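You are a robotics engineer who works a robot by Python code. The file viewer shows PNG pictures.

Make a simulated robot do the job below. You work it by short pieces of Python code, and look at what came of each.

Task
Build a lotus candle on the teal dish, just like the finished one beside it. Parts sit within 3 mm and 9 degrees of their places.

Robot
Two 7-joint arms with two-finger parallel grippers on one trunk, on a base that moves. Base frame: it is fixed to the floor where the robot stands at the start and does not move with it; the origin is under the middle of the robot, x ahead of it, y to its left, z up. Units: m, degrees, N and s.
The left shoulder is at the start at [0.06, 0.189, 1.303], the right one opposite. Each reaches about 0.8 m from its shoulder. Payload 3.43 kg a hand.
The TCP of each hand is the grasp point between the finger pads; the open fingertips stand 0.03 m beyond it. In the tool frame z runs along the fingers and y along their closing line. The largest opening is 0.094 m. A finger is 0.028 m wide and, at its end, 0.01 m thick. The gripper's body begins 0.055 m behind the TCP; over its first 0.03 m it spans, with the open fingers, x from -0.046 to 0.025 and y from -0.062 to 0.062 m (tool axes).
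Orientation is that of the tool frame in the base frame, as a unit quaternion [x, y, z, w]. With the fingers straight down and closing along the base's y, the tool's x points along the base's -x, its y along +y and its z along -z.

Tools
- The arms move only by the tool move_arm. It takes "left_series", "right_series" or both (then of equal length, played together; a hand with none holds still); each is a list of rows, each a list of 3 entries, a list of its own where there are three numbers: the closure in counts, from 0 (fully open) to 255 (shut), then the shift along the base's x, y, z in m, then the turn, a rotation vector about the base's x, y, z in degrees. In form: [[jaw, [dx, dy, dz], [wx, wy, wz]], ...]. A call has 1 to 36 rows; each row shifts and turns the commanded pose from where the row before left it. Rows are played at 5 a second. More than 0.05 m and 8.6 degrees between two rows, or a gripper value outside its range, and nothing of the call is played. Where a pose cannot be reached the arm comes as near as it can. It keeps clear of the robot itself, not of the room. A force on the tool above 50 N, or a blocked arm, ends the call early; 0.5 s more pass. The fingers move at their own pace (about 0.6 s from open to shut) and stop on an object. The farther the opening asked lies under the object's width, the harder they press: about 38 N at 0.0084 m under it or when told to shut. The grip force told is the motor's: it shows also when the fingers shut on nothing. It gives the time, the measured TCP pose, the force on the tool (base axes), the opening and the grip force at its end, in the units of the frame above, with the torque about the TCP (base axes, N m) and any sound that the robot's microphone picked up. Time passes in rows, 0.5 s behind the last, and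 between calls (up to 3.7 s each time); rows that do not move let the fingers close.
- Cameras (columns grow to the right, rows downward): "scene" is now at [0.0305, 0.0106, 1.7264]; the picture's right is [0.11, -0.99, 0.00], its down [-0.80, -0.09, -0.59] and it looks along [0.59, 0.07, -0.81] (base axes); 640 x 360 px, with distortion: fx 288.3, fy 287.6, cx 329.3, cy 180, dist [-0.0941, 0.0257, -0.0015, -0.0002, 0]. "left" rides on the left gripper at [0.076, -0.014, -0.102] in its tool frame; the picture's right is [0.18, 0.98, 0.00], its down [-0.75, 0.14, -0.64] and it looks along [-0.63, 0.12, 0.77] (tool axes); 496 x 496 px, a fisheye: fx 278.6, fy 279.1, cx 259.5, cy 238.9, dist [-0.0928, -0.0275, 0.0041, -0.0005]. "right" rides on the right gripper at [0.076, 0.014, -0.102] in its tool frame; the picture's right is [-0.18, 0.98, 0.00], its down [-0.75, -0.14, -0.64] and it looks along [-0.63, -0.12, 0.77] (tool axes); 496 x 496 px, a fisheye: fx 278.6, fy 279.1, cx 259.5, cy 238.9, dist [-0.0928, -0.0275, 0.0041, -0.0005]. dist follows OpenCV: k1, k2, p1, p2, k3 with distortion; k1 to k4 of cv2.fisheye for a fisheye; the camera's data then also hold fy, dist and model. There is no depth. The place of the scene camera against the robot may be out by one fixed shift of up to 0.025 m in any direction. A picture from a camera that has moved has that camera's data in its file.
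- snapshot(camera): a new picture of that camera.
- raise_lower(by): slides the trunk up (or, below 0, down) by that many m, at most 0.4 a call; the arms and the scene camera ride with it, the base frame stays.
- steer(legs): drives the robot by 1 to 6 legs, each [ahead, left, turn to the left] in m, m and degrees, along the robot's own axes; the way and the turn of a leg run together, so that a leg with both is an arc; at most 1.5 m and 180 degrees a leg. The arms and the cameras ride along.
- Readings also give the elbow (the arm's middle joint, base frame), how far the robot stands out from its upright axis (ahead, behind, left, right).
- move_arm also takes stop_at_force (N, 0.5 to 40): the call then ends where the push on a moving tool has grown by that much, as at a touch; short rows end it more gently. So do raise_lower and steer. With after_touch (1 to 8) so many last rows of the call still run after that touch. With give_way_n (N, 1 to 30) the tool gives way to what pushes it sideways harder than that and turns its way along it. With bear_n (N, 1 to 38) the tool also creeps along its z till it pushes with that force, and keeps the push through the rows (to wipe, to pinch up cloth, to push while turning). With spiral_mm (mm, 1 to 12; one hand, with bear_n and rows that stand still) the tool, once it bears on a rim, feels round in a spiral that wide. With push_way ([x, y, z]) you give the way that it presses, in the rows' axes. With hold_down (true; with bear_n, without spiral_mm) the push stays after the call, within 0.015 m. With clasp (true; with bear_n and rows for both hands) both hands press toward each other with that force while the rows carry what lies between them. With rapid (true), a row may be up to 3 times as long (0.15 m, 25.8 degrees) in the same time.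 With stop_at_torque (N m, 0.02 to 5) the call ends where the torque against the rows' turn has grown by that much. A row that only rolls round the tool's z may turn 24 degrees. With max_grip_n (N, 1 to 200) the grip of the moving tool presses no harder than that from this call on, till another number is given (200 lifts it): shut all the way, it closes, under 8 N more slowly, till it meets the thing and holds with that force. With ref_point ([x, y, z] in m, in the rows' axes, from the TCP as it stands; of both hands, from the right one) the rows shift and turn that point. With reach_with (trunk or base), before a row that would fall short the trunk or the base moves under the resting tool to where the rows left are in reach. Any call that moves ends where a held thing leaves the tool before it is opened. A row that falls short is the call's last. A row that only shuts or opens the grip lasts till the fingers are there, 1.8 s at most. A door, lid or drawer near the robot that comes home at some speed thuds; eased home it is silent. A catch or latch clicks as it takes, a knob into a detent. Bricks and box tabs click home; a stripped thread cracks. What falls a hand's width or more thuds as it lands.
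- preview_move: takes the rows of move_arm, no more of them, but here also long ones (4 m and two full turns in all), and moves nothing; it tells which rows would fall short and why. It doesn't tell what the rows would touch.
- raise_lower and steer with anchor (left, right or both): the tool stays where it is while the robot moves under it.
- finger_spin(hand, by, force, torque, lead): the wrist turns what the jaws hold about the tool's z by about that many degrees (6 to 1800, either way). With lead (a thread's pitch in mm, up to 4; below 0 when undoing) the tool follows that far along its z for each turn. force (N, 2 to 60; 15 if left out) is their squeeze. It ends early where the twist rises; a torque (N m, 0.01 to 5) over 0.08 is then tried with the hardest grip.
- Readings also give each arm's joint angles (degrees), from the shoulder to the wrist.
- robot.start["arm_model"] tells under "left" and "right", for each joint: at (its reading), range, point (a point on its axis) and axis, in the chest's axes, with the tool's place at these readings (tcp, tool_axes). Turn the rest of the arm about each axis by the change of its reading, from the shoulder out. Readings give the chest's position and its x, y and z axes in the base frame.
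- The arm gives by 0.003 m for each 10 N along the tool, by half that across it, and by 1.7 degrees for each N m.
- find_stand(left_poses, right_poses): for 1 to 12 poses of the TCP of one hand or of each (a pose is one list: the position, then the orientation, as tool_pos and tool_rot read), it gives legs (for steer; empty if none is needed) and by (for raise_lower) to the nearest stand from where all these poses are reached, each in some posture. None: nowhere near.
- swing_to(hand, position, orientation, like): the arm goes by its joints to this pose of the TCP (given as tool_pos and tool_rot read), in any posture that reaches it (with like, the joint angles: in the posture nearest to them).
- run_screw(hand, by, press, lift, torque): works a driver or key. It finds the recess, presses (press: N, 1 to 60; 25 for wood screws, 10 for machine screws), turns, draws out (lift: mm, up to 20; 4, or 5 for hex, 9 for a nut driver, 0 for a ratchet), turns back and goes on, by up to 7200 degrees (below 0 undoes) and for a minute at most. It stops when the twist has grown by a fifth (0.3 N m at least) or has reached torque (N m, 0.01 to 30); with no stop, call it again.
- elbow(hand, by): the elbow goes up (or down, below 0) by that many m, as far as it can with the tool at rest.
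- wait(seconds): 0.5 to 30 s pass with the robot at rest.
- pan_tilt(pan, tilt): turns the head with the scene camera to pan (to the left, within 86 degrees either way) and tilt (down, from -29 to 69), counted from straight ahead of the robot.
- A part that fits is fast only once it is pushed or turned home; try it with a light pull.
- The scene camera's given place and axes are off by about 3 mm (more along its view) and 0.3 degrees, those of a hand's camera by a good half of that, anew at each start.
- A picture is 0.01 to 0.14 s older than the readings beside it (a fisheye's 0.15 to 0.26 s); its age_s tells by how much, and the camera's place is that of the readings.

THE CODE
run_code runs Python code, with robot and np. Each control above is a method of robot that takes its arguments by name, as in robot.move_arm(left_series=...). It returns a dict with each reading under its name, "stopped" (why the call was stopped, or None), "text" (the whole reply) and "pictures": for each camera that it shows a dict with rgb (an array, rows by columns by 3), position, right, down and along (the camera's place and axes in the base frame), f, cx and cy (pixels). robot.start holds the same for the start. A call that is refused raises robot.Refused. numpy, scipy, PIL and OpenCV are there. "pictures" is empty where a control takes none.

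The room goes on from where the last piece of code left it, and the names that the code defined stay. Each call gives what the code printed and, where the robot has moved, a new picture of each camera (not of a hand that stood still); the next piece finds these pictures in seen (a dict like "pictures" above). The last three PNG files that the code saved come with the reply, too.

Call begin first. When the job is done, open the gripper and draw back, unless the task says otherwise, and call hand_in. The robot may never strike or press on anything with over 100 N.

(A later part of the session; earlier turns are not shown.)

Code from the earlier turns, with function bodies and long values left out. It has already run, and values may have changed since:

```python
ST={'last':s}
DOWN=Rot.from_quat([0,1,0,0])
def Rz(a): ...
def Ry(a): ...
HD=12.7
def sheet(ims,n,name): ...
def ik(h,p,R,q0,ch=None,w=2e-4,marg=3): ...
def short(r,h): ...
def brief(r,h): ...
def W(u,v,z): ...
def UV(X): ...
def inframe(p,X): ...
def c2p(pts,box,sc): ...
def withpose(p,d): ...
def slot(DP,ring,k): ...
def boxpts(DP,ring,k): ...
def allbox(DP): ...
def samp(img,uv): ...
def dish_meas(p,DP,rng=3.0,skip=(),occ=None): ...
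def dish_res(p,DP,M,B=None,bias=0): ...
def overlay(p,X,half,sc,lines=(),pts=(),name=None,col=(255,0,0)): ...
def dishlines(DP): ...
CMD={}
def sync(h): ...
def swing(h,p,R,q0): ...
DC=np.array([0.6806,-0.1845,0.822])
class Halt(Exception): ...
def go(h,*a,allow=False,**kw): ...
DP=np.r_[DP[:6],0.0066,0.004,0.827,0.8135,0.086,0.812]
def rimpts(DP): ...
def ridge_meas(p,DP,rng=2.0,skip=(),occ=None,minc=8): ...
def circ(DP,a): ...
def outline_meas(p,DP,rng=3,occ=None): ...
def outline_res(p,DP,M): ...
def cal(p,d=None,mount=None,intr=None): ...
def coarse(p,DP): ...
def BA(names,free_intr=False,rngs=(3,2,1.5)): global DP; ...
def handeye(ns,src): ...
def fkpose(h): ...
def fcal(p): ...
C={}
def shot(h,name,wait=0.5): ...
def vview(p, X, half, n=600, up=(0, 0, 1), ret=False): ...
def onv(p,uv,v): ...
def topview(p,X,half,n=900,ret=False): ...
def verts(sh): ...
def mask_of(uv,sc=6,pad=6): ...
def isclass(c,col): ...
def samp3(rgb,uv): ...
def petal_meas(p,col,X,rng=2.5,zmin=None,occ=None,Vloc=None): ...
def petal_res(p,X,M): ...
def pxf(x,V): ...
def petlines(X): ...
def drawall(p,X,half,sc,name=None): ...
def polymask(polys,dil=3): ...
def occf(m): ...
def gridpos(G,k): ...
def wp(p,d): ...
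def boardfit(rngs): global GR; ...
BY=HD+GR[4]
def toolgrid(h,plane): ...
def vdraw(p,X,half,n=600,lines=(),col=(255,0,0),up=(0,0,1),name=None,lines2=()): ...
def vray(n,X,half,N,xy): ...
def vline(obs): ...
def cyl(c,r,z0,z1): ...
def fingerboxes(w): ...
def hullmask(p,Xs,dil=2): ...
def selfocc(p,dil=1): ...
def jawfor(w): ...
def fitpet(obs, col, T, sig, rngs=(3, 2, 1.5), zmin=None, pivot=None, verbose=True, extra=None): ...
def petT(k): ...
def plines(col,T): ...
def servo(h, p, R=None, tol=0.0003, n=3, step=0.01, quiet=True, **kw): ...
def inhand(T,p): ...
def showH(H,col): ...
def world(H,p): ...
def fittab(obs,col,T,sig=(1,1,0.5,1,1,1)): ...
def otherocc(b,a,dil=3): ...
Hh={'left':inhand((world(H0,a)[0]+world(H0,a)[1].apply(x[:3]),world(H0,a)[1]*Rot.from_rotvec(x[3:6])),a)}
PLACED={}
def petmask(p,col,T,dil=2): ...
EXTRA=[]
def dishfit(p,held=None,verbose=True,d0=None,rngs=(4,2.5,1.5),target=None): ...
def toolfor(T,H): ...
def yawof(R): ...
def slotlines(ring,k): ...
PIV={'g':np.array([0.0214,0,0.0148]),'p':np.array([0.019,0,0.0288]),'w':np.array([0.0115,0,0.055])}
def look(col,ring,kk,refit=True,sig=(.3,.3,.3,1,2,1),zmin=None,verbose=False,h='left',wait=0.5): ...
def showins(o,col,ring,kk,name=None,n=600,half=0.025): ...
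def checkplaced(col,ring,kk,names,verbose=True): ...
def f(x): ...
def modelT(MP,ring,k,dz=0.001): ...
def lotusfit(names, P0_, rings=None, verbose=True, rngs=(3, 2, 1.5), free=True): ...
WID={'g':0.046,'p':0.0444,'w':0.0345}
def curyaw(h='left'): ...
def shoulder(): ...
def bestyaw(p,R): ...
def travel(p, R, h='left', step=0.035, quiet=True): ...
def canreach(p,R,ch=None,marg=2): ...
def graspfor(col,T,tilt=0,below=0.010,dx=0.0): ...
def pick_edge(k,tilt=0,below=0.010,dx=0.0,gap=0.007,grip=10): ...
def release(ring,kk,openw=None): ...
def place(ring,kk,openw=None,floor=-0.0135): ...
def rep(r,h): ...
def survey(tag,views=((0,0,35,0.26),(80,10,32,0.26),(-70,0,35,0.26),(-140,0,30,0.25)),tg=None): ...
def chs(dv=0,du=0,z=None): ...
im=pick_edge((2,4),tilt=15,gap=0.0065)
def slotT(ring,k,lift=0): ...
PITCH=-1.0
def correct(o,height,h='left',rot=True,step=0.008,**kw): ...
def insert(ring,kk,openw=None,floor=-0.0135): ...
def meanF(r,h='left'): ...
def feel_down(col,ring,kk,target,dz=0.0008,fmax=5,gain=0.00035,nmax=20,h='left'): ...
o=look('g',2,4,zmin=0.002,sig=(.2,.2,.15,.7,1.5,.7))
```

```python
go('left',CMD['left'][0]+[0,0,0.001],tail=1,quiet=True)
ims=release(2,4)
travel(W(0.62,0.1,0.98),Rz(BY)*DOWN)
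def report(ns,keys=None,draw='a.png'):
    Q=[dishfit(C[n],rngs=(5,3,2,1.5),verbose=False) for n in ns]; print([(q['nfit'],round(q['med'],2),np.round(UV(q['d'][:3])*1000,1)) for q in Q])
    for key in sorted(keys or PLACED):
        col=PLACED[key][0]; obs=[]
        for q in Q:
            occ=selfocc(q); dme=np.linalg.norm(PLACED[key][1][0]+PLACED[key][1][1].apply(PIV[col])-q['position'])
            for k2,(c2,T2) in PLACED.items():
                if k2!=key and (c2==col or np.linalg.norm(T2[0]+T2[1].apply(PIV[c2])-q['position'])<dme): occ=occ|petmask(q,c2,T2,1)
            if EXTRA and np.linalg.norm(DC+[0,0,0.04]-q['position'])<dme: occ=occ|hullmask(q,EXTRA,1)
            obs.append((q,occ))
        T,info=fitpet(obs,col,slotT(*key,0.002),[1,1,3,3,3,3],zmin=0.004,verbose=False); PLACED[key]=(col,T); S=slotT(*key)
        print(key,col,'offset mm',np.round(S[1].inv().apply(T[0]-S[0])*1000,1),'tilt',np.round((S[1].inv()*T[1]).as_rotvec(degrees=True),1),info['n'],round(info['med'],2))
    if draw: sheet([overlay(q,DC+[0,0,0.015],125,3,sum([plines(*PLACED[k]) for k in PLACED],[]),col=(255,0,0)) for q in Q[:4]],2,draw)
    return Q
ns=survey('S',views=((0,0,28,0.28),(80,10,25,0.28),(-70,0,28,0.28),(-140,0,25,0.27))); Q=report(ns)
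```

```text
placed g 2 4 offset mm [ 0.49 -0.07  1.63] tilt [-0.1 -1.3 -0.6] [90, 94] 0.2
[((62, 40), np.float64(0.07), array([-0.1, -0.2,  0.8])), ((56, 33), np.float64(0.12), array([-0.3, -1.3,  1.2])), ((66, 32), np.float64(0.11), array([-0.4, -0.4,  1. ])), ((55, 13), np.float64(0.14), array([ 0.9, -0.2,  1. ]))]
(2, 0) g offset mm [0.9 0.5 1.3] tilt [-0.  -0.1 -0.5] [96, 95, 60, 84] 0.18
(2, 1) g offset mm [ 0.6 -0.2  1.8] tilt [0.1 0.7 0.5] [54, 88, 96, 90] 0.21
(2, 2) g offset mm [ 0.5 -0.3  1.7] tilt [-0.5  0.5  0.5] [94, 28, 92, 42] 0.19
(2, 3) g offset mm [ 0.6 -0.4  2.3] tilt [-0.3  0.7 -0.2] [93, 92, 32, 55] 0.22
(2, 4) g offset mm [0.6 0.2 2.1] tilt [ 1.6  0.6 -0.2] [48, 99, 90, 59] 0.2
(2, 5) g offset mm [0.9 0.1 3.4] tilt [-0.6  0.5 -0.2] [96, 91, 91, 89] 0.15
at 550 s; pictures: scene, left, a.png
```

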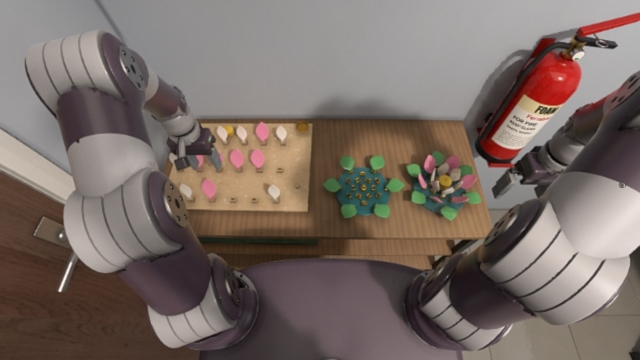

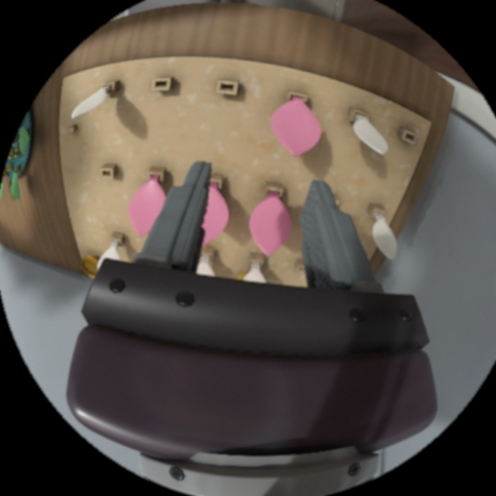

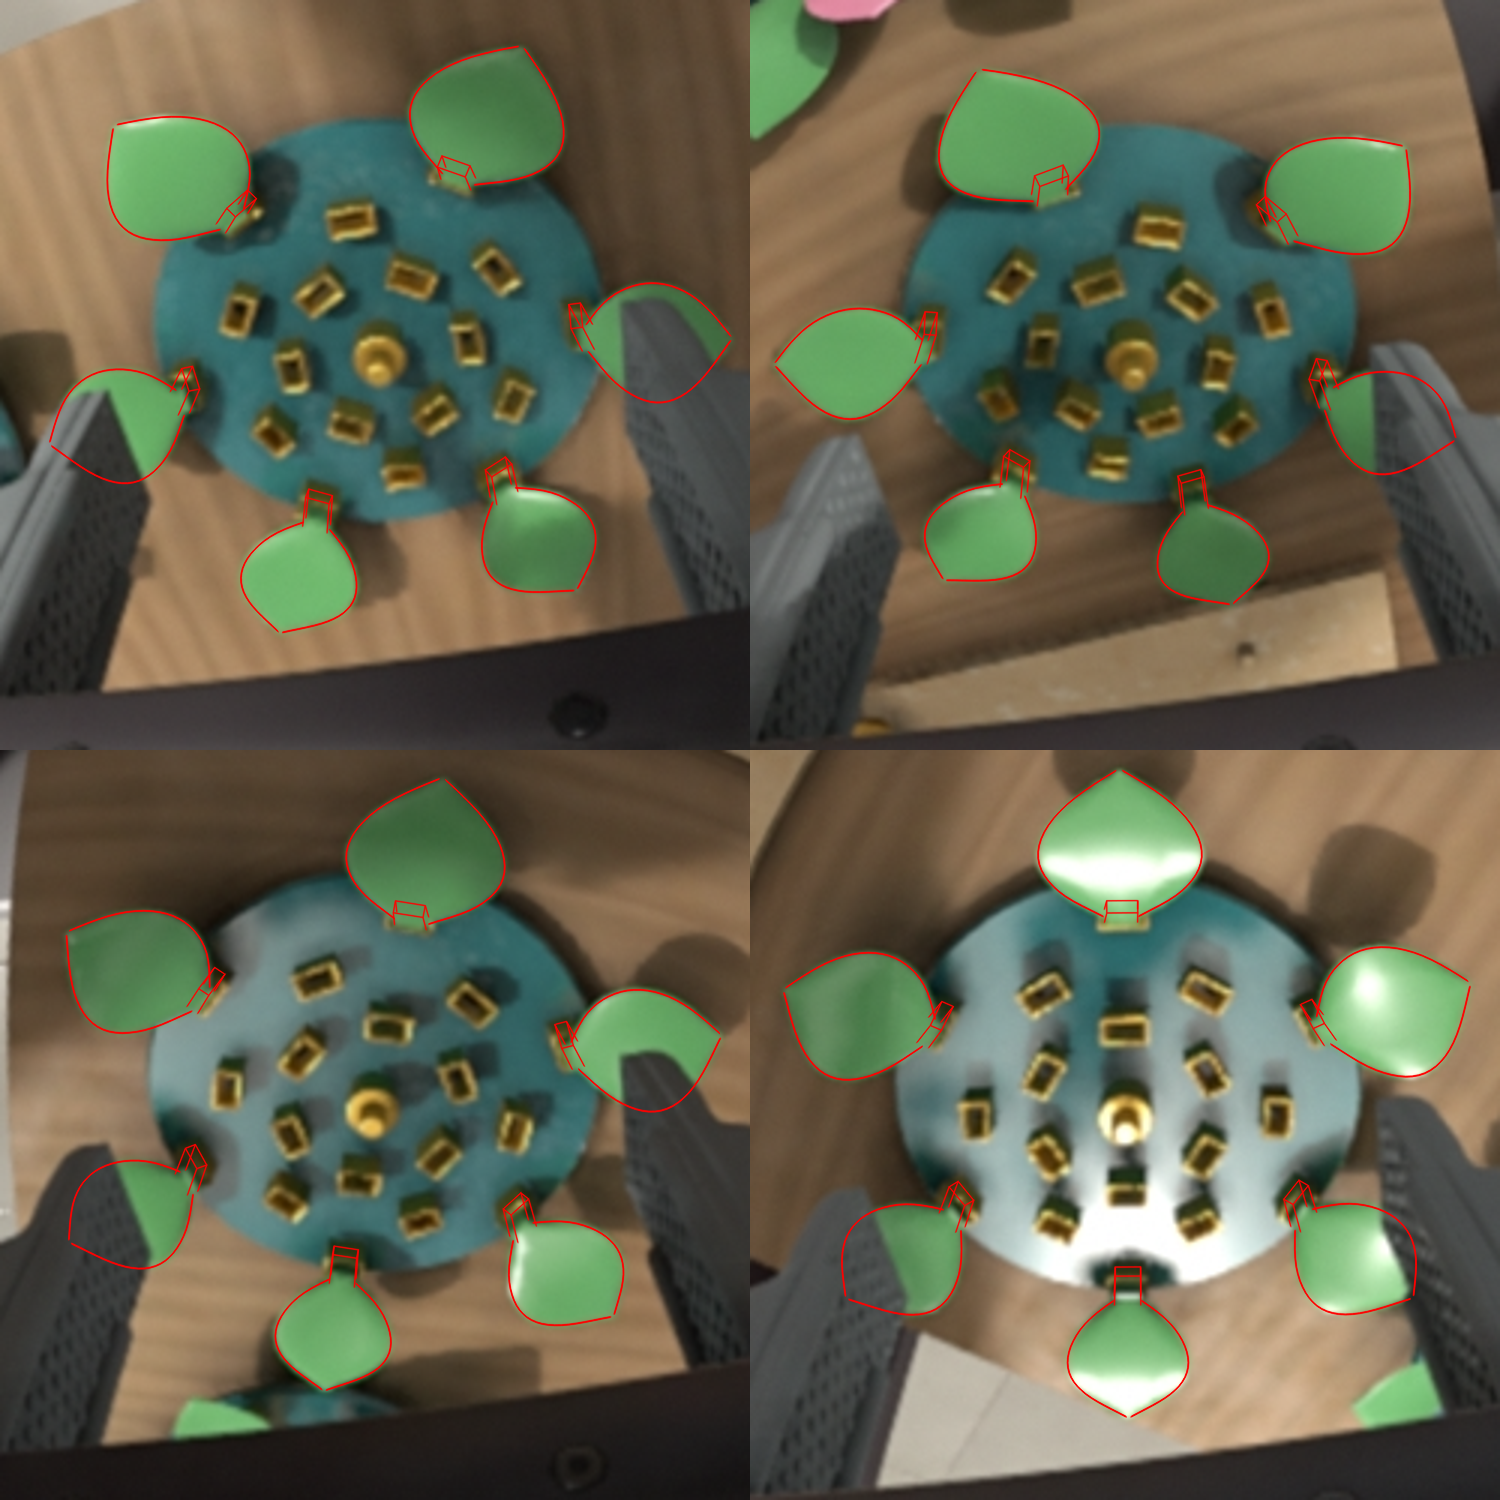

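```python
def press(ring,kk,edge=0.003,force=3.5,zroot=0.006):
    h='left'; S=slotT(ring,kk); R=S[1]*DOWN; p=S[0]+S[1].apply([edge-0.014,0,0])+[0,0,zroot+0.031]
    travel([p[0],p[1],max(0.93,min(CMD[h][0][2],0.96))],R); go(h,p+[0,0,0.014],R,quiet=True,step=0.015)
    a=shot(h,'pr'); q=dishfit(a,rngs=(4,3,2,1.5),verbose=False)
    if q['nfit'][0]<15 or q['med']>0.25: raise Halt('poor dish fit')
    go(h,CMD[h][0]+p+[0,0,0.006]-q['fp'],quiet=True,step=0.004,stop_at_force=3)
    F=0
    for i in range(14):
        r=go(h,CMD[h][0]+[0,0,-0.001],tail=3,quiet=True); F=meanF(r)
        z=(fkpose(h)[0][2]+q['d'][2]-0.031-S[0][2])*1000
        if F[2]>0.7: print('   tip height %.1f'%z,np.round(S[1].inv().apply(F),1))
        if F[2]>force: break
    go(h,CMD[h][0]+[0,0,0.012],quiet=True,step=0.006); go(h,[*CMD[h][0][:2],0.93],quiet=True)
go('left',jaw=250,tail=3,quiet=True)
for kk in (5,4,3): print(kk); press(2,kk)
```

```text
5
   tip height 9.7 [-0.2 -0.3  2.2]
   tip height 9.3 [-0.9  0.4  4.3]
4
   tip height 10.0 [-0.2 -0.1  2.2]
   tip height 8.8 [-0.3 -0.2  4.5]
3
   tip height 10.0 [-0.3  0.2  1.9]
   tip height 9.6 [-0.6 -0.1  4.9]
at 585 s; pictures: scene, left
```

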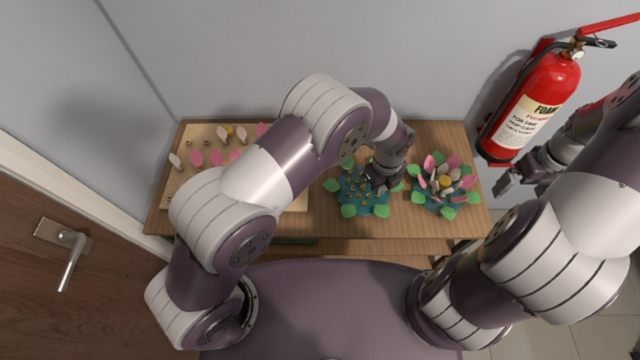

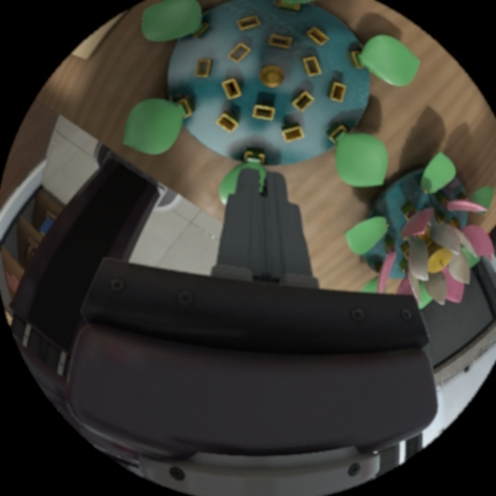

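```python
for kk in (2,0,1): print(kk); press(2,kk)
for kk in range(6):
    T=(petT((1,1))[0],Rz(BY))
    for tilt in (0,15):
        gp,gR=graspfor('p',T,tilt,0.008); H=(gR.inv().apply(T[0]-gp),gR.inv()*T[1]); p,R=toolfor(slotT(1,kk,0.002),H)
        print(kk,tilt,round(slot(DP,1,kk)[3]-HD),[canreach(p+[0,0,z],R) for z in (0,0.09)])
for k in [(0,3),(1,1),(1,2),(1,3),(1,4),(2,1)]:
    print(k,[(tilt,all(canreach(graspfor('p',(petT(k)[0],Rz(BY)),tilt,0.008)[0]+[0,0,z],graspfor('p',(petT(k)[0],Rz(BY)),tilt,0.008)[1])[0] for z in (0,0.09))) for tilt in (0,5,10,15)])
```

```text
2
   tip height 9.8 [-0.8 -0.5  1.8]
   tip height 10.0 [-0.5 -0.1  5. ]
0
   tip height 10.2 [-0.   0.2  1.1]
   tip height 10.0 [-0.2  0.6  4. ]
1
   tip height 10.5 [-0.1  0.1  1.8]
   tip height 8.8 [-0.3  0.2  4.6]
0 0 60 [(np.True_, array([-29,  50,  22,  75,   0,  33,  89])), (np.True_, array([-29,  39,  19,  80,   0,  42,  89]))]
0 15 60 [(np.True_, array([-37,  50,  25,  71, -24,  38, 117])), (np.True_, array([-37,  40,  21,  78, -21,  46, 112]))]
1 0 120 [(np.True_, array([-34,  40,  29,  88,   0,  23, 154])), (np.True_, array([-34,  28,  24,  94,   0,  33, 154]))]
1 15 120 [(np.True_, array([-37,  50,  22,  76,  -8,  46, 164])), (np.True_, array([-37,  44,  10,  88,  -7,  53, 162]))]
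2 0 180 [(np.True_, array([ -44,   42,   28,   86,    0,   25, -136])), (np.True_, array([ -44,   30,   24,   91,    0,   35, -136]))]
2 15 180 [(np.True_, array([ -39,   50,   23,   75,   14,   44, -152])), (np.True_, array([ -39,   39,   19,   81,   12,   53, -149]))]
3 0 240 [(np.True_, array([-46,  54,  20,  70,   0,  37, -74])), (np.True_, array([-46,  43,  17,  75,   0,  45, -74]))]
3 15 240 [(np.True_, array([ -39,   50,   26,   69,   27,   35, -103])), (np.True_, array([-39,  40,  21,  76,  22,  42, -97]))]
4 0 300 [(np.True_, array([-41,  66,  11,  55,   0,  48, -19])), (np.False_, array([-41,  65, -11,  73,   0,  53, -19]))]
4 15 300 [(np.True_, array([-39,  52,  24,  68,  14,  23, -34])), (np.True_, array([-39,  42,  20,  74,  11,  31, -30]))]
5 0 360 [(np.True_, array([-33,  63,  13,  58,   0,  46,  33])), (np.True_, array([-33,  54,   8,  65,   0,  53,  33]))]
5 15 360 [(np.True_, array([-37,  51,  25,  67, -21,  26,  55])), (np.True_, array([-37,  41,  21,  74, -16,  33,  50]))]
(0, 3) [(0, True), (5, True), (10, True), (15, True)]
(1, 1) [(0, True), (5, True), (10, True), (15, True)]
(1, 2) [(0, True), (5, True), (10, True), (15, True)]
(1, 3) [(0, True), (5, True), (10, True), (15, True)]
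(1, 4) [(0, True), (5, True), (10, True), (15, True)]
(2, 1) [(0, False), (5, True), (10, True), (15, True)]
at 619 s; pictures: scene, left
```

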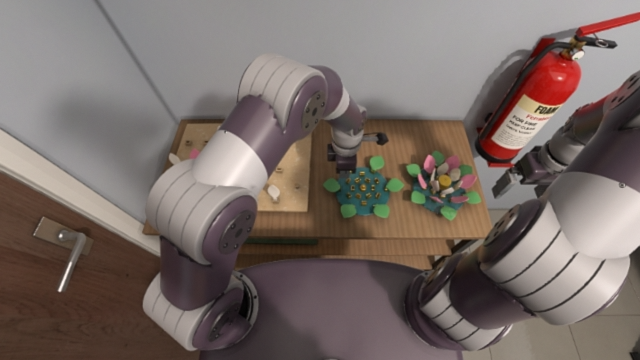

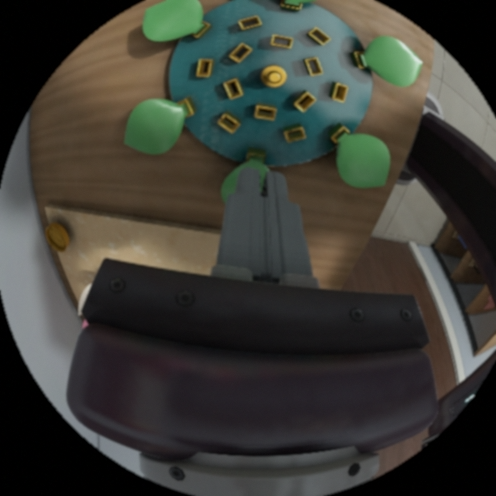

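```python
def feel_down(col,ring,kk,target,dz=0.001,fmax=3.2,gain=0.00035,nmax=22,h='left',zmin_ok=-0.0115):
    S=slotT(ring,kk); lat=np.zeros(3); o=look(col,ring,kk,refit=False,wait=0); z0=o['e'][2]; zf0=fkpose(h)[0][2]; F=np.zeros(3); log=[]
    for i in range(nmax):
        d=-dz if F[2]<1.2 else (-dz/2 if F[2]<fmax-0.7 else -dz/5)
        r=go(h,CMD[h][0]+lat+[0,0,d],tail=3,quiet=True); F=meanF(r); Fs=S[1].inv().apply(F); z=z0+fkpose(h)[0][2]-zf0
        log.append('%.1f:(%.1f %.1f %.1f)'%(z*1000,*Fs))
        fl=F*[1,1,0]; n=np.linalg.norm(fl); lat=fl/n*min(0.0005,gain*(n-0.2)) if n>0.6 else np.zeros(3)
        if z<target or F[2]>5.5 or (F[2]>2.0 and z<zmin_ok): break
    print('   ',' '.join(log)); return z,F
def insert(ring,kk,openw=None,floor=-0.0145):
    col=ST['held']; h='left'; ims=[]; sg=(.2,.2,.15,.7,1.5,.7)
    for it in range(4):
        o=look(col,ring,kk,refit=False)
        if o['q']['nfit'][0]<12 or o['q']['med']>0.25: raise Halt('poor dish fit')
        if np.abs(o['e'][:2]-[0.0002,0]).max()<0.0005 and np.abs(o['rv']-[0,PITCH,0]).max()<1.2: break
        correct(o,0.0028)
    ims.append(showins(o,col,ring,kk,n=450))
    r=correct(o,-0.0055,rot=False,step=0.0012,stop_at_force=2.5,allow=True)
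    z,F=feel_down(col,ring,kk,floor)
    o=look(col,ring,kk,zmin=0.002,sig=sg); ims.append(showins(o,col,ring,kk,n=450))
    if o['e'][2]>-0.009 or np.abs(o['rv']).max()>6: sheet(ims,2,'a.png'); raise Halt('not deep enough')
    go(h,CMD[h][0]+[0,0,0.0008],quiet=True)
    return ims+release(ring,kk,openw)
im=pick_edge((1,1),below=0.008); im.save('a.png')
```

```text
fit [96] med 0.14 d mm [-0.53 -0.02 -1.14] deg [-0.1 -0.4 -0.3] sd [0.17 0.2  0.26] [0.3 0.4 0.5]
  to go (tool axes, mm) [-0.03  0.45 15.37] [96] 0.13
  to go (tool axes, mm) [ 0.37 -0.31  0.62] [77] 0.16
  grip 0.0426 9.9 [-0.01, 0.18, 0.14]
  fit [70] med 0.20 d mm [ 0.64  0.61 -0.31] deg [-1.7  1.6 -0.3] sd [0.21 0.07 0.27] [0.4 0.6 0.6]
  widest point in tool [-0.18  0.14 23.83] tab bottom [19.95 -0.64 66.65] turn [-1.5  1.5 -1. ]
at 633 s; pictures: scene, left, a.png
```

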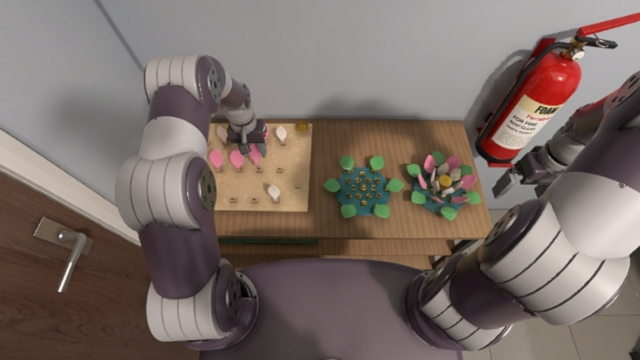

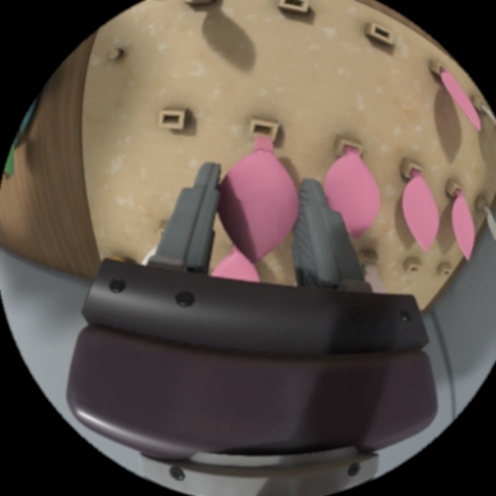

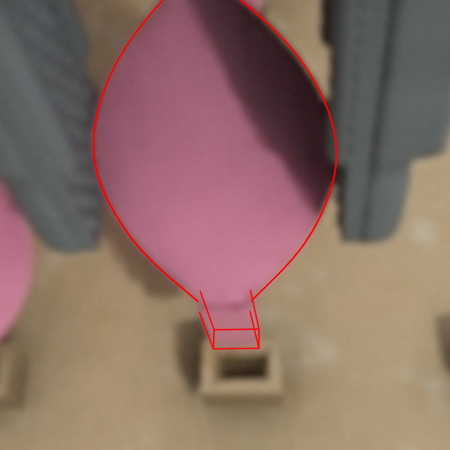

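```python
WID['p']=0.0436
ST['ztr']=0.975
sheet(place(1,0),3,'a.png')
```

```text
tab rad/tan/height mm [-1.15 -0.48 30.57] tilt [-0.3  1.4 -0. ] | dish (65, 27) 0.08 [-0.7 -1.   0.9] | pet ([75], 0.18, array([-0.2,  1.5, -0.1])) F [0.12, 0.35, -0.19]
  tab rad/tan/height mm [ 0.08 -0.54  8.77] tilt [-0.1 -0.6 -0. ] | dish (63, 24) 0.10 [-0.8 -0.5  0.6] | pet  F [0.27, -0.28, 0.17]
  tab rad/tan/height mm [0.16 0.24 3.2 ] tilt [-0.  -0.7 -0. ] | dish (63, 25) 0.09 [-0.6 -0.8  0.5] | pet  F [-0.11, 0.06, 0.45]
  tab rad/tan/height mm [ 0.17 -0.08 -3.89] tilt [-0.1 -0.7 -0. ] | dish (60, 26) 0.09 [-0.6 -0.8  1.7] | pet  F [-0.11, 0.06, 0.45]
    -4.4:(-0.1 -0.3 0.2) -6.3:(0.1 -0.3 -0.2) -7.6:(-0.3 -0.4 -0.2) -8.4:(-0.3 -0.1 0.1) -8.9:(-0.5 -0.4 -0.1) -10.8:(-0.2 -1.0 -0.3) -11.3:(-0.4 -0.4 0.1) -12.1:(0.2 -0.2 0.4) -12.5:(0.8 -0.3 2.5)
  tab rad/tan/height mm [ -1.55  -0.08 -12.44] tilt [ 0.1  2.  -0. ] | dish (60, 28) 0.08 [-0.4 -1.5  0.9] | pet ([49], 0.17, array([0.1, 2.6, 0. ])) F [0.61, 0.15, 2.72]
  placed p 1 0 offset mm [-0.32 -0.04  2.85] tilt [ 0.2  1.1 -0.1] [94, 97] 0.12
at 657 s; pictures: scene, left, a.png
```

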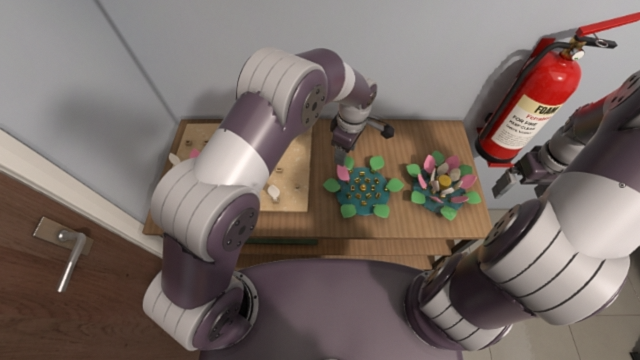

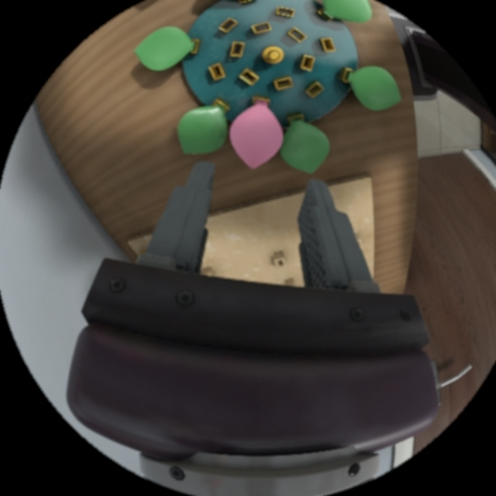

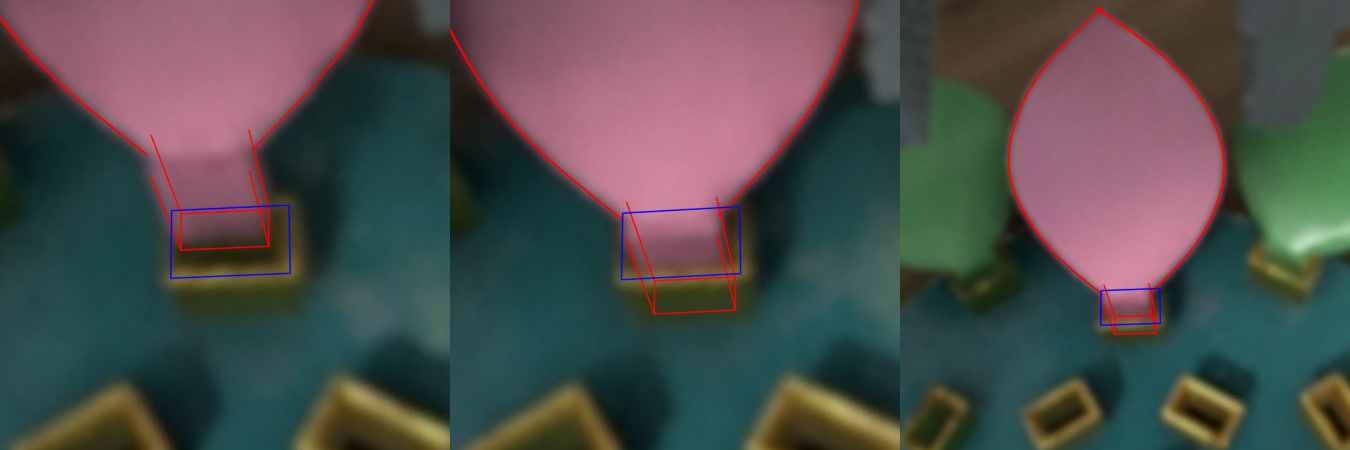

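```python
ims=[]
for k,kk in (((1,2),1),((1,3),2)):
    print(k,kk); ims+=[pick_edge(k,below=0.008)]+place(1,kk)
sheet([i.resize((330,330)) for i in ims],4,'a.png')
```

```text
(1, 2) 1
  fit [96] med 0.12 d mm [ 0.57 -1.06 -0.06] deg [-0.3  0.   0.2] sd [0.17 0.19 0.25] [0.3 0.4 0.5]
  to go (tool axes, mm) [-0.42  0.56 13.84] [96] 0.12
  to go (tool axes, mm) [ 0.43 -0.32  0.73] [77] 0.14
  grip 0.0427 7.8 [0.06, -0.07, 0.11]
  fit [74] med 0.27 d mm [ 1.07  0.46 -0.04] deg [-1.3  3.1 -0.5] sd [0.21 0.06 0.24] [0.4 0.4 0.7]
  widest point in tool [-0.75  0.24 23.82] tab bottom [20.78 -0.52 65.96] turn [-1.3  3.4 -0.6]
  tab rad/tan/height mm [-1.65 -0.41 31.27] tilt [-0.3  2.3 -0.4] | dish (60, 19) 0.09 [-1.1 -0.4  0.8] | pet ([65], 0.24, array([-0.3,  2.3, -0.4])) F [0.08, 0.02, -0.03]
  tab rad/tan/height mm [-0.39 -0.19  9.67] tilt [-0.3 -1.   0.1] | dish (56, 19) 0.11 [-1.4 -0.8  0.5] | pet  F [-0.13, -0.06, 0.33]
  tab rad/tan/height mm [1.04 0.08 2.27] tilt [-0.2 -1.   0.1] | dish (57, 18) 0.11 [-1.2  0.3 -0.1] | pet  F [-0.07, 0.51, 0.07]
  tab rad/tan/height mm [-0.3  -0.36  2.45] tilt [-0.2 -1.   0.1] | dish (54, 20) 0.12 [-1.2 -0.1  0.1] | pet  F [0.12, -0.06, -0.11]
left t 682.3 uvz [ 0.5896 -0.2713  0.8932] F [-0.8, 0.3, -0.6] w 0.0427 gf 8.0 q [-35  40  31  79  -2  37 158] STOP stopped in row 3 (left hand): the force on the tool changed by as much  
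  tab rad/tan/height mm [-0.13 -0.31  2.08] tilt [-0.2 -1.   0.1] | dish (54, 21) 0.11 [-1.3  0.1 -0.2] | pet  F [0.12, -0.06, -0.11]
    1.6:(0.0 0.1 1.9) -0.4:(0.3 0.3 1.2) -0.3:(0.1 -0.1 -0.2) -1.4:(-0.2 -0.4 0.7) -2.1:(-0.5 0.0 0.3) -3.9:(0.1 -0.5 0.7) -4.3:(1.0 -1.3 0.3) -5.6:(0.1 -0.5 0.2) -6.9:(0.1 -0.2 -0.0) -7.4:(-0.1 -0.1 -0.3) -8.1:(0.1 0.0 -0.2) -9.4:(0.6 -0.0 0.6) -10.8:(0.3 -0.4 0.9) -10.8:(0.3 0.1 0.8) -12.2:(1.1 0.9 1.8) -12.5:(0.4 0.1 1.0) -13.8:(-0.5 0.1 1.0)
  tab rad/tan/height mm [ -2.34  -0.91 -11.99] tilt [-0.   2.5  0.3] | dish (46, 16) 0.13 [-1.  -0.5  0.3] | pet ([54], 0.13, array([0.1, 3.6, 0.3])) F [-0.16, 0.47, 0.78]
  placed p 1 1 offset mm [-0.6  -0.58  2.67] tilt [0.1 2.1 0.3] [89, 97] 0.12
(1, 3) 2
  fit [97] med 0.10 d mm [ 0.42  0.1  -0.35] deg [-0.2 -0.1 -0.1] sd [0.16 0.18 0.25] [0.3 0.4 0.5]
  to go (tool axes, mm) [ 0.2   0.51 13.45] [96] 0.12
  to go (tool axes, mm) [-0.4  -0.09  0.24] [78] 0.13
  grip 0.043 8.2 [-0.15, -0.01, -0.05]
  fit [75] med 0.24 d mm [ 0.44  0.29 -0.53] deg [-1.2  2.  -0.7] sd [0.22 0.06 0.26] [0.4 0.6 0.6]
  widest point in tool [-0.84  0.15 23.77] tab bottom [19.86 -0.5  66.32] turn [-1.2  2.3 -0.7]
  tab rad/tan/height mm [ 0.78  1.05 28.74] tilt [ 0.8 -1.5 -0. ] | dish (54, 19) 0.12 [-0.9 -1.1  0.3] | pet ([75], 0.19, array([ 0.6, -1.7,  0.2])) F [0.04, 0.0, -0.35]
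  tab rad/tan/height mm [0.18 0.09 9.25] tilt [ 0.1 -1.1 -0. ] | dish (49, 20) 0.11 [-0.8 -1.4  0.4] | pet  F [-0.12, -0.16, 0.02]
  tab rad/tan/height mm [-0.44  0.12  2.83] tilt [ 0.1 -1.1 -0. ] | dish (49, 16) 0.13 [-0.6 -1.   0.7] | pet  F [-0.49, 0.32, -0.14]
  tab rad/tan/height mm [-0.51  0.13  2.66] tilt [ 0.1 -1.1 -0. ] | dish (49, 16) 0.15 [-0.4 -1.   0.5] | pet  F [0.07, 0.23, -0.19]
  tab rad/tan/height mm [0.61 0.01 2.77] tilt [ 0.2 -1.1 -0. ] | dish (49, 15) 0.12 [-0.8 -0.7  0.2] | pet  F [0.12, 0.14, 0.1]
left t 733.2 uvz [ 0.5537 -0.3285  0.8894] F [1.0, -0.2, -0.2] w 0.043 gf 8.5 q [ -43   38   33   81    4   28 -140] STOP stopped in row 7 (left hand): the force on the tool changed by as much  
  tab rad/tan/height mm [ 0.32  0.24 -2.68] tilt [ 0.2 -1.  -0.1] | dish (45, 17) 0.10 [-0.9 -0.6 -0.2] | pet  F [0.12, 0.14, 0.1]
    -3.4:(-0.2 -0.3 -0.1) -4.9:(0.2 -1.3 -0.1) -6.0:(-0.3 -0.2 0.1) -6.7:(-0.1 -0.0 0.1) -7.7:(0.5 -0.2 -0.1) -8.4:(0.3 -0.0 -0.1) -10.2:(0.0 0.4 0.1) -11.0:(0.1 -0.5 -0.4) -11.4:(0.3 -0.4 0.2) -12.7:(-0.1 -0.3 0.1) -13.4:(0.3 0.2 0.4) -13.9:(0.4 -0.1 2.5)
  tab rad/tan/height mm [  1.02   0.04 -14.19] tilt [ 0.5 -1.7  0.5] | dish (47, 17) 0.15 [-0.9 -0.9 -0.2] | pet ([52], 0.22, array([ 0.5, -0.6,  0.5])) F [-0.42, -0.38, 2.43]
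  placed p 1 2 offset mm [ 0.76 -0.12  1.01] tilt [ 1.7 -0.3  2.2] [91, 94] 0.21
at 750 s; pictures: scene, left, a.png
```

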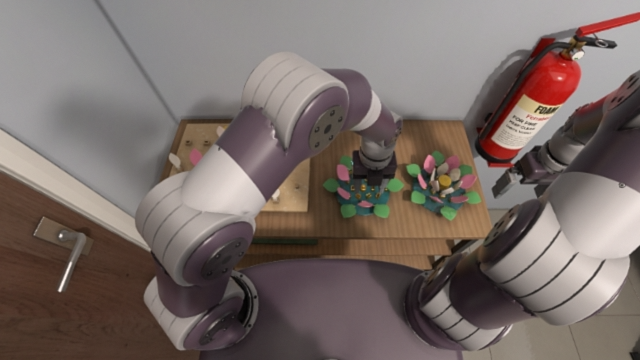

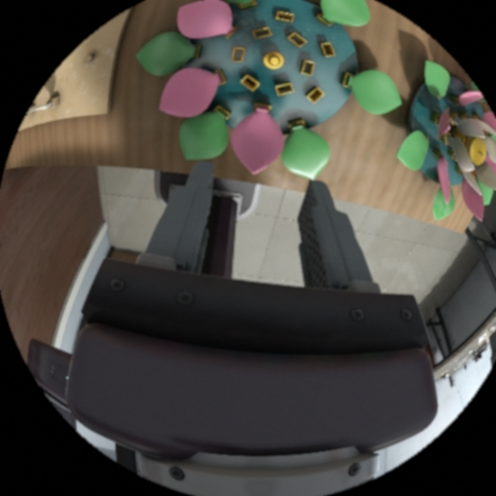

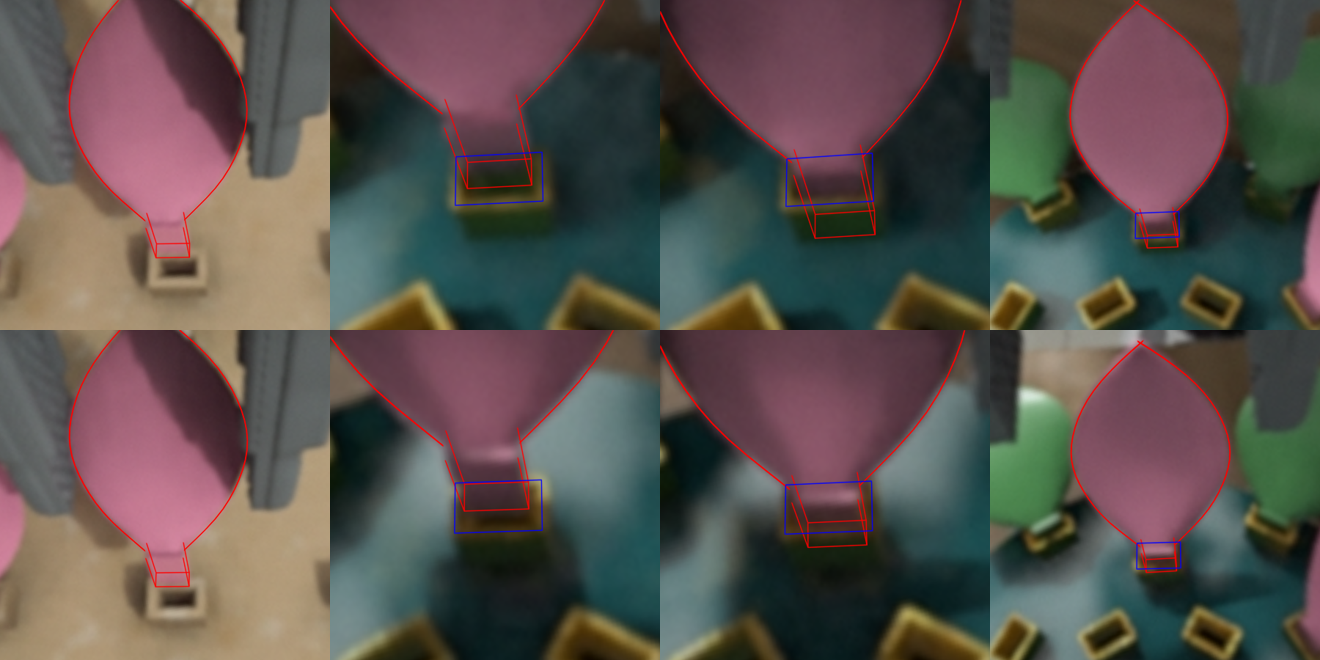

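```python
def place(ring,kk,openw=None,floor=-0.0145):
    col=ST['held']; h='left'; S=slotT(ring,kk,0.002); ims=[]
    p,R=toolfor((S[0],S[1]*Ry(PITCH)),Hh[h])
    for z in (0,0.05):
        ok,q=canreach(p+[0,0,z],R,marg=1)
        if not ok: raise Halt('slot not in reach %s'%q)
    zt=ST.get('ztr',0.965)
    go(h,[*CMD[h][0][:2],max(zt,CMD[h][0][2])],quiet=True); travel([p[0],p[1],zt],R); go(h,p+[0,0,0.04],R,quiet=True,step=0.015)
    ST['d0']=None
    a=shot(h,'i0'); q=dishfit(a,(col,Hh[h]),rngs=(5,4,2.5,1.5),verbose=False); ST['d0']=q['d']*[1,1,1,0,0,0]
    o=look(col,ring,kk,sig=(.2,.2,.15,.7,1.5,.7))
    if o['info']['med']>0.35 or np.degrees(np.abs(o['info']['x'][3:]).max())>3.5: raise Halt('part may have moved in the hand')
    o=look(col,ring,kk,refit=False,wait=0); correct(o,0.009)
    o=look(col,ring,kk,refit=False); correct(o,0.003)
    return insert(ring,kk,openw,floor)
ims=[]
for k,kk,tilt in (((0,3),3,0),((1,4),5,8)):
    print(k,kk); ims+=[pick_edge(k,tilt=tilt,below=0.008)]+place(1,kk)
sheet([i.resize((330,330)) for i in ims],4,'a.png')
```

```text
(0, 3) 3
  fit [96] med 0.13 d mm [ 0.79 -0.8   0.12] deg [-0.2  0.1 -0.2] sd [0.16 0.18 0.26] [0.3 0.4 0.5]
  to go (tool axes, mm) [ 0.3  -0.78 12.9 ] [91] 0.11
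  to go (tool axes, mm) [-0.65  0.3   0.17] [75] 0.15
  grip 0.0426 6.8 [0.35, 0.13, 0.02]
  fit [72] med 0.22 d mm [ 0.01 -0.18 -0.35] deg [-0.5  3.2 -0.5] sd [0.22 0.06 0.25] [0.4 0.5 0.7]
  widest point in tool [-0.77  0.19 23.51] tab bottom [20.65 -0.2  65.71] turn [-0.8  3.3 -0.5]
  tab rad/tan/height mm [ 1.9   3.1  28.08] tilt [ 0.8 -3.  -0.4] | dish (54, 14) 0.09 [-0.5  0.2  0.1] | pet ([75], 0.16, array([ 0.6, -2.1, -0.4])) F [-0.55, 0.11, -0.06]
  tab rad/tan/height mm [ 0.43  2.54 28.9 ] tilt [ 0.1 -0.9 -0. ] | dish (54, 14) 0.09 [-0.5  0.2  0.1] | pet  F [-0.55, 0.11, -0.06]
  tab rad/tan/height mm [-0.18 -0.11  8.57] tilt [-0.  -0.9 -0.1] | dish (50, 14) 0.11 [ 0.5 -0.5  0.6] | pet  F [0.49, 0.12, 0.14]
  tab rad/tan/height mm [0.28 0.07 3.4 ] tilt [ 0.1 -0.9 -0. ] | dish (50, 11) 0.12 [0.1 0.2 0.2] | pet  F [-0.07, 0.48, 0.1]
  tab rad/tan/height mm [ 0.58 -0.65 -6.13] tilt [ 0.1 -0.8 -0. ] | dish (49, 14) 0.11 [-0.6 -0.1 -0.2] | pet  F [-0.07, 0.48, 0.1]
    -6.6:(-0.1 0.3 0.0) -8.1:(-0.2 -0.3 -0.1) -9.4:(0.2 0.3 -0.3) -9.4:(0.2 0.1 0.1) -10.8:(-0.1 0.5 0.5) -11.3:(0.1 0.7 0.2) -12.6:(-0.2 0.3 0.3) -13.4:(0.8 -0.5 0.3) -13.7:(0.5 -0.3 2.4)
  tab rad/tan/height mm [  0.34   0.05 -14.14] tilt [ 0.4 -1.4  0.2] | dish (47, 15) 0.12 [-0.2 -0.2 -0.3] | pet ([55], 0.17, array([ 0.3, -0.6,  0.2])) F [-0.47, -0.76, 2.56]
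  placed p 1 3 offset mm [1.05 0.04 0.28] tilt [ 0.5 -0.5  1.2] [97, 94] 0.15
(1, 4) 5
  fit [96] med 0.10 d mm [ 0.21 -1.41 -0.97] deg [-0.2 -0.  -0.1] sd [0.18 0.17 0.23] [0.3 0.4 0.6]
  to go (tool axes, mm) [ 1.61  0.56 14.16] [97] 0.13
  to go (tool axes, mm) [-0.52 -0.1   0.19] [76] 0.21
  grip 0.0429 8.0 [0.03, -0.04, -0.13]
  fit [75] med 0.19 d mm [-0.22  0.19 -0.41] deg [-0.9  0.4 -0.1] sd [0.23 0.06 0.2 ] [0.4 0.5 0.7]
  widest point in tool [-0.36  0.04 23.61] tab bottom [24.86 -0.55 63.64] turn [-0.9  8.6 -0.2]
  tab rad/tan/height mm [ 1.29 -0.52 29.83] tilt [-0.4 -0.3 -0.1] | dish (49, 10) 0.09 [ 0.3 -0.9  0.9] | pet ([73], 0.2, array([-0.2,  0.5, -0.3])) F [-0.06, 0.15, -0.27]
  tab rad/tan/height mm [ 1.84 -0.56 29.63] tilt [-0.3 -0.9  0.2] | dish (49, 10) 0.10 [ 0.3 -0.9  0.8] | pet  F [-0.06, 0.15, -0.27]
  tab rad/tan/height mm [-0.08 -0.64  8.37] tilt [-0.3 -0.9  0.1] | dish (46, 9) 0.09 [ 0.3 -0.5  0.2] | pet  F [0.17, -0.19, -0.24]
  tab rad/tan/height mm [-0.26  0.08  3.26] tilt [-0.2 -0.8  0.2] | dish (45, 8) 0.08 [ 0.6 -1.2  0.9] | pet  F [-0.07, 0.11, -0.43]
  tab rad/tan/height mm [-0.39 -0.24 -3.62] tilt [-0.3 -0.9  0.1] | dish (43, 9) 0.08 [ 0.2 -0.4  1.5] | pet  F [-0.07, 0.11, -0.43]
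    -4.9:(0.1 -0.3 0.1) -6.5:(0.1 0.1 -0.1) -7.0:(0.2 -0.0 -0.0) -8.7:(-0.2 0.2 -0.1) -9.9:(-0.1 -0.0 0.2) -10.4:(0.1 -0.1 0.0) -10.8:(0.7 -0.2 0.9) -11.4:(0.6 -0.5 2.2) -12.3:(1.2 1.0 2.4)
  tab rad/tan/height mm [ -0.41  -0.31 -12.97] tilt [-0.2  0.3  0.2] | dish (42, 7) 0.10 [ 0.4 -0.4  0.4] | pet ([54], 0.11, array([-0. ,  1.2,  0.1])) F [0.67, 0.65, 2.89]
  placed p 1 5 offset mm [-0.08 -0.07  2.41] tilt [-0.1  1.  -0.1] [93, 94] 0.17
at 832 s; pictures: scene, left, a.png
```

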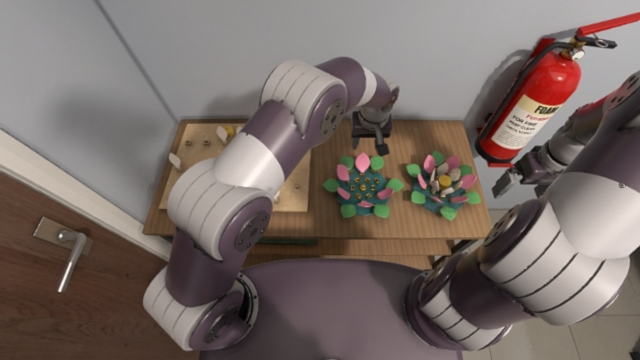

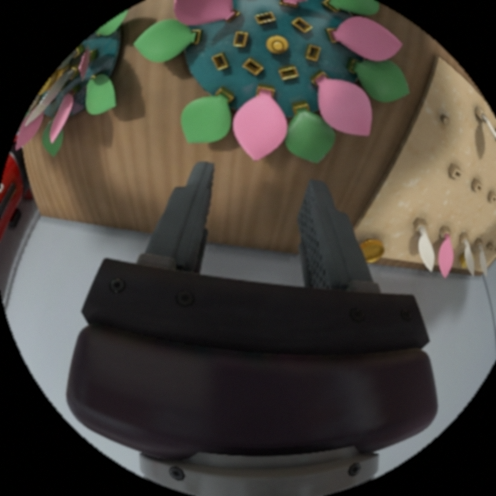

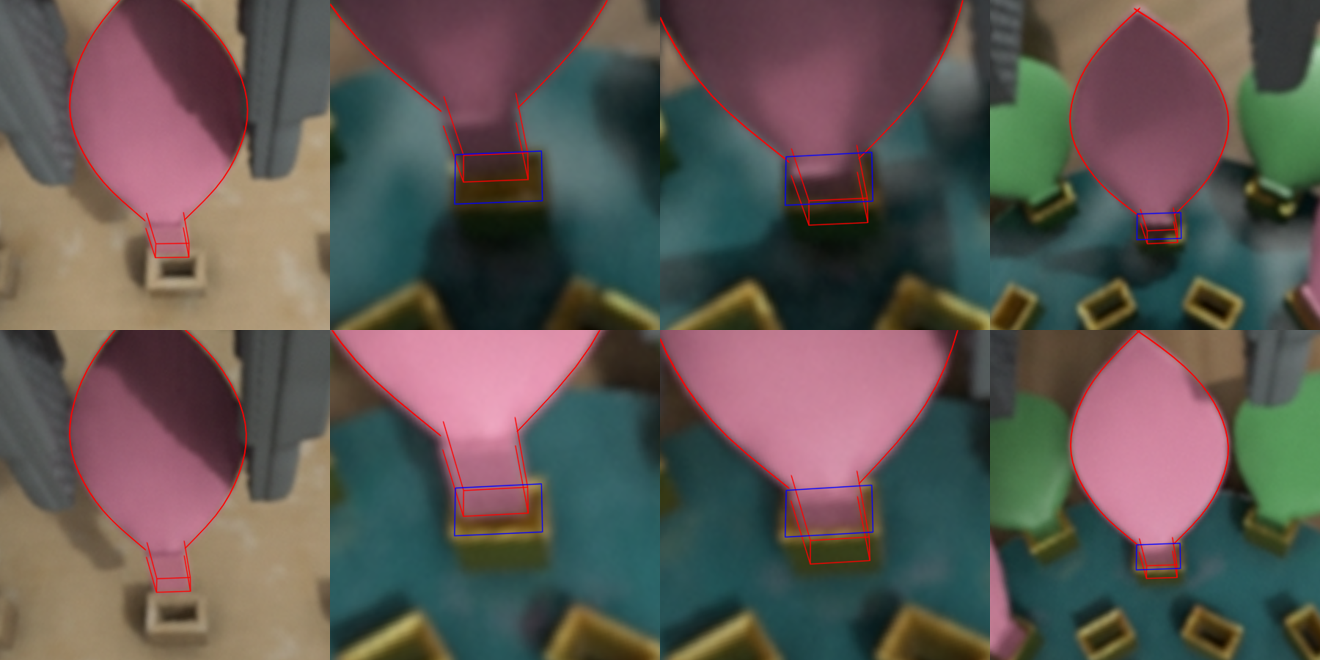

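```python
ims=[pick_edge((2,1),tilt=8,below=0.008)]+place(1,4)
sheet([i.resize((330,330)) for i in ims],4,'b.png')
travel(W(0.62,0.1,0.99),Rz(BY)*DOWN)
ns=survey('S',views=((0,0,22,0.28),(80,10,22,0.28),(-70,0,25,0.285),(-140,0,22,0.27))); Q=report(ns)
```

```text
fit [97] med 0.13 d mm [-0.08 -1.32 -1.08] deg [-0.1 -0.3 -0. ] sd [0.18 0.17 0.23] [0.3 0.4 0.6]
  to go (tool axes, mm) [ 2.1  -0.28 14.35] [94] 0.13
  to go (tool axes, mm) [0.5  0.11 0.55] [75] 0.13
  grip 0.0428 7.3 [0.06, -0.31, 0.01]
  fit [77] med 0.17 d mm [0.36 0.02 0.45] deg [ 0.1 -0.4 -0.3] sd [0.22 0.06 0.2 ] [0.4 0.4 0.7]
  widest point in tool [ 0.1   0.1  23.12] tab bottom [24.69  0.43 63.55] turn [ 0.2  7.7 -0.4]
  tab rad/tan/height mm [ 0.01  0.61 31.08] tilt [0.4 0.4 0. ] | dish (42, 2) 0.05 [ 0.  -0.5  0.7] | pet ([69], 0.31, array([ 0.4,  1.3, -0.1])) F [0.27, 0.26, -0.16]
  tab rad/tan/height mm [ 0.83  0.37 30.59] tilt [-0.  -0.9  0.1] | dish (42, 2) 0.04 [ 0.  -0.5  0.7] | pet  F [0.27, 0.26, -0.16]
  tab rad/tan/height mm [0.34 0.41 8.11] tilt [-0.  -0.9  0.2] | dish (39, 0) 0.08 [ 0.2 -0.2  0.2] | pet  F [-0.31, -0.22, -0.23]
  tab rad/tan/height mm [-0.2  -0.47  3.21] tilt [-0.1 -1.   0.2] | dish (38, 0) 0.09 [-0.1 -0.6  0.6] | pet  F [-0.12, -0.39, -0.1]
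  tab rad/tan/height mm [ 0.12  0.34 -4.68] tilt [-0.1 -0.9  0.2] | dish (37, 0) 0.09 [1.5 0.2 0.2] | pet  F [-0.12, -0.39, -0.1]
    -6.3:(0.3 -0.6 -0.3) -6.8:(-0.1 -0.2 0.1) -8.3:(0.1 0.1 -0.2) -9.4:(-0.4 -1.7 0.5) -10.0:(-0.0 -0.8 0.2) -11.6:(0.1 -0.1 0.0) -12.5:(0.1 -0.2 0.5) -12.4:(0.6 0.2 1.4) -12.4:(0.4 0.2 1.2) -13.3:(0.9 -0.1 2.6)
  tab rad/tan/height mm [ -1.    -0.04 -12.62] tilt [0.3 1.8 0.5] | dish (37, 1) 0.08 [ 1.5 -0.3 -0.1] | pet ([52], 0.31, array([0.3, 2.7, 0.3])) F [0.51, -0.49, 3.06]
  placed p 1 4 offset mm [-0.51 -0.11  2.48] tilt [0.1 2.7 0.4] [95, 92] 0.27
[((34, 2), np.float64(0.08), array([ 0.3, -0.3,  0.4])), ((32, 6), np.float64(0.07), array([-1.6, -1.3, -0.1])), ((34, 0), np.float64(0.08), array([-0.6, -1. ,  0.2])), ((32, 0), np.float64(0.09), array([-0.4, -0.6,  0.3]))]
(1, 0) p offset mm [0.4 0.3 2.1] tilt [ 0.1  1.4 -0.2] [60, 97, 86, 88] 0.2
(1, 1) p offset mm [ 0.3 -0.2  1.9] tilt [-0.1  1.5  0.1] [90, 97, 87, 80] 0.15
(1, 2) p offset mm [-0.  -0.1  1.2] tilt [ 0.   1.5 -0.2] [92, 58, 85, 93] 0.2
(1, 3) p offset mm [ 0.2 -0.   0.9] tilt [-0.5  0.6  0.1] [89, 77, 91, 95] 0.19
(1, 4) p offset mm [ 0.2 -0.1  2.2] tilt [-0.1  1.5  0.3] [91, 78, 97, 61] 0.16
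(1, 5) p offset mm [0.5 0.3 1.9] tilt [ 0.2  1.2 -0.5] [97, 79, 61, 89] 0.22
(2, 0) g offset mm [0.7 0.6 2.5] tilt [-0.4  1.5 -1. ] [57, 53, 55, 91] 0.15
(2, 1) g offset mm [0.6 0.1 2.2] tilt [-0.1  1.1 -0. ] [52, 44, 97, 80] 0.18
(2, 2) g offset mm [ 0.5 -0.5  1.9] tilt [0.4 0.6 0.5] [97, 20, 87, 29] 0.16
(2, 3) g offset mm [ 0.5 -0.2  1.4] tilt [-0.2  0.8 -0.2] [86, 93, 26, 18] 0.14
(2, 4) g offset mm [0.6 0.1 2.4] tilt [ 0.8  1.  -0. ] [56, 98, 49, 37] 0.17
(2, 5) g offset mm [0.8 0.4 1.8] tilt [-0.1  0.5 -0.6] [54, 75, 48, 78] 0.16
at 897 s; pictures: scene, left, b.png, a.png
```

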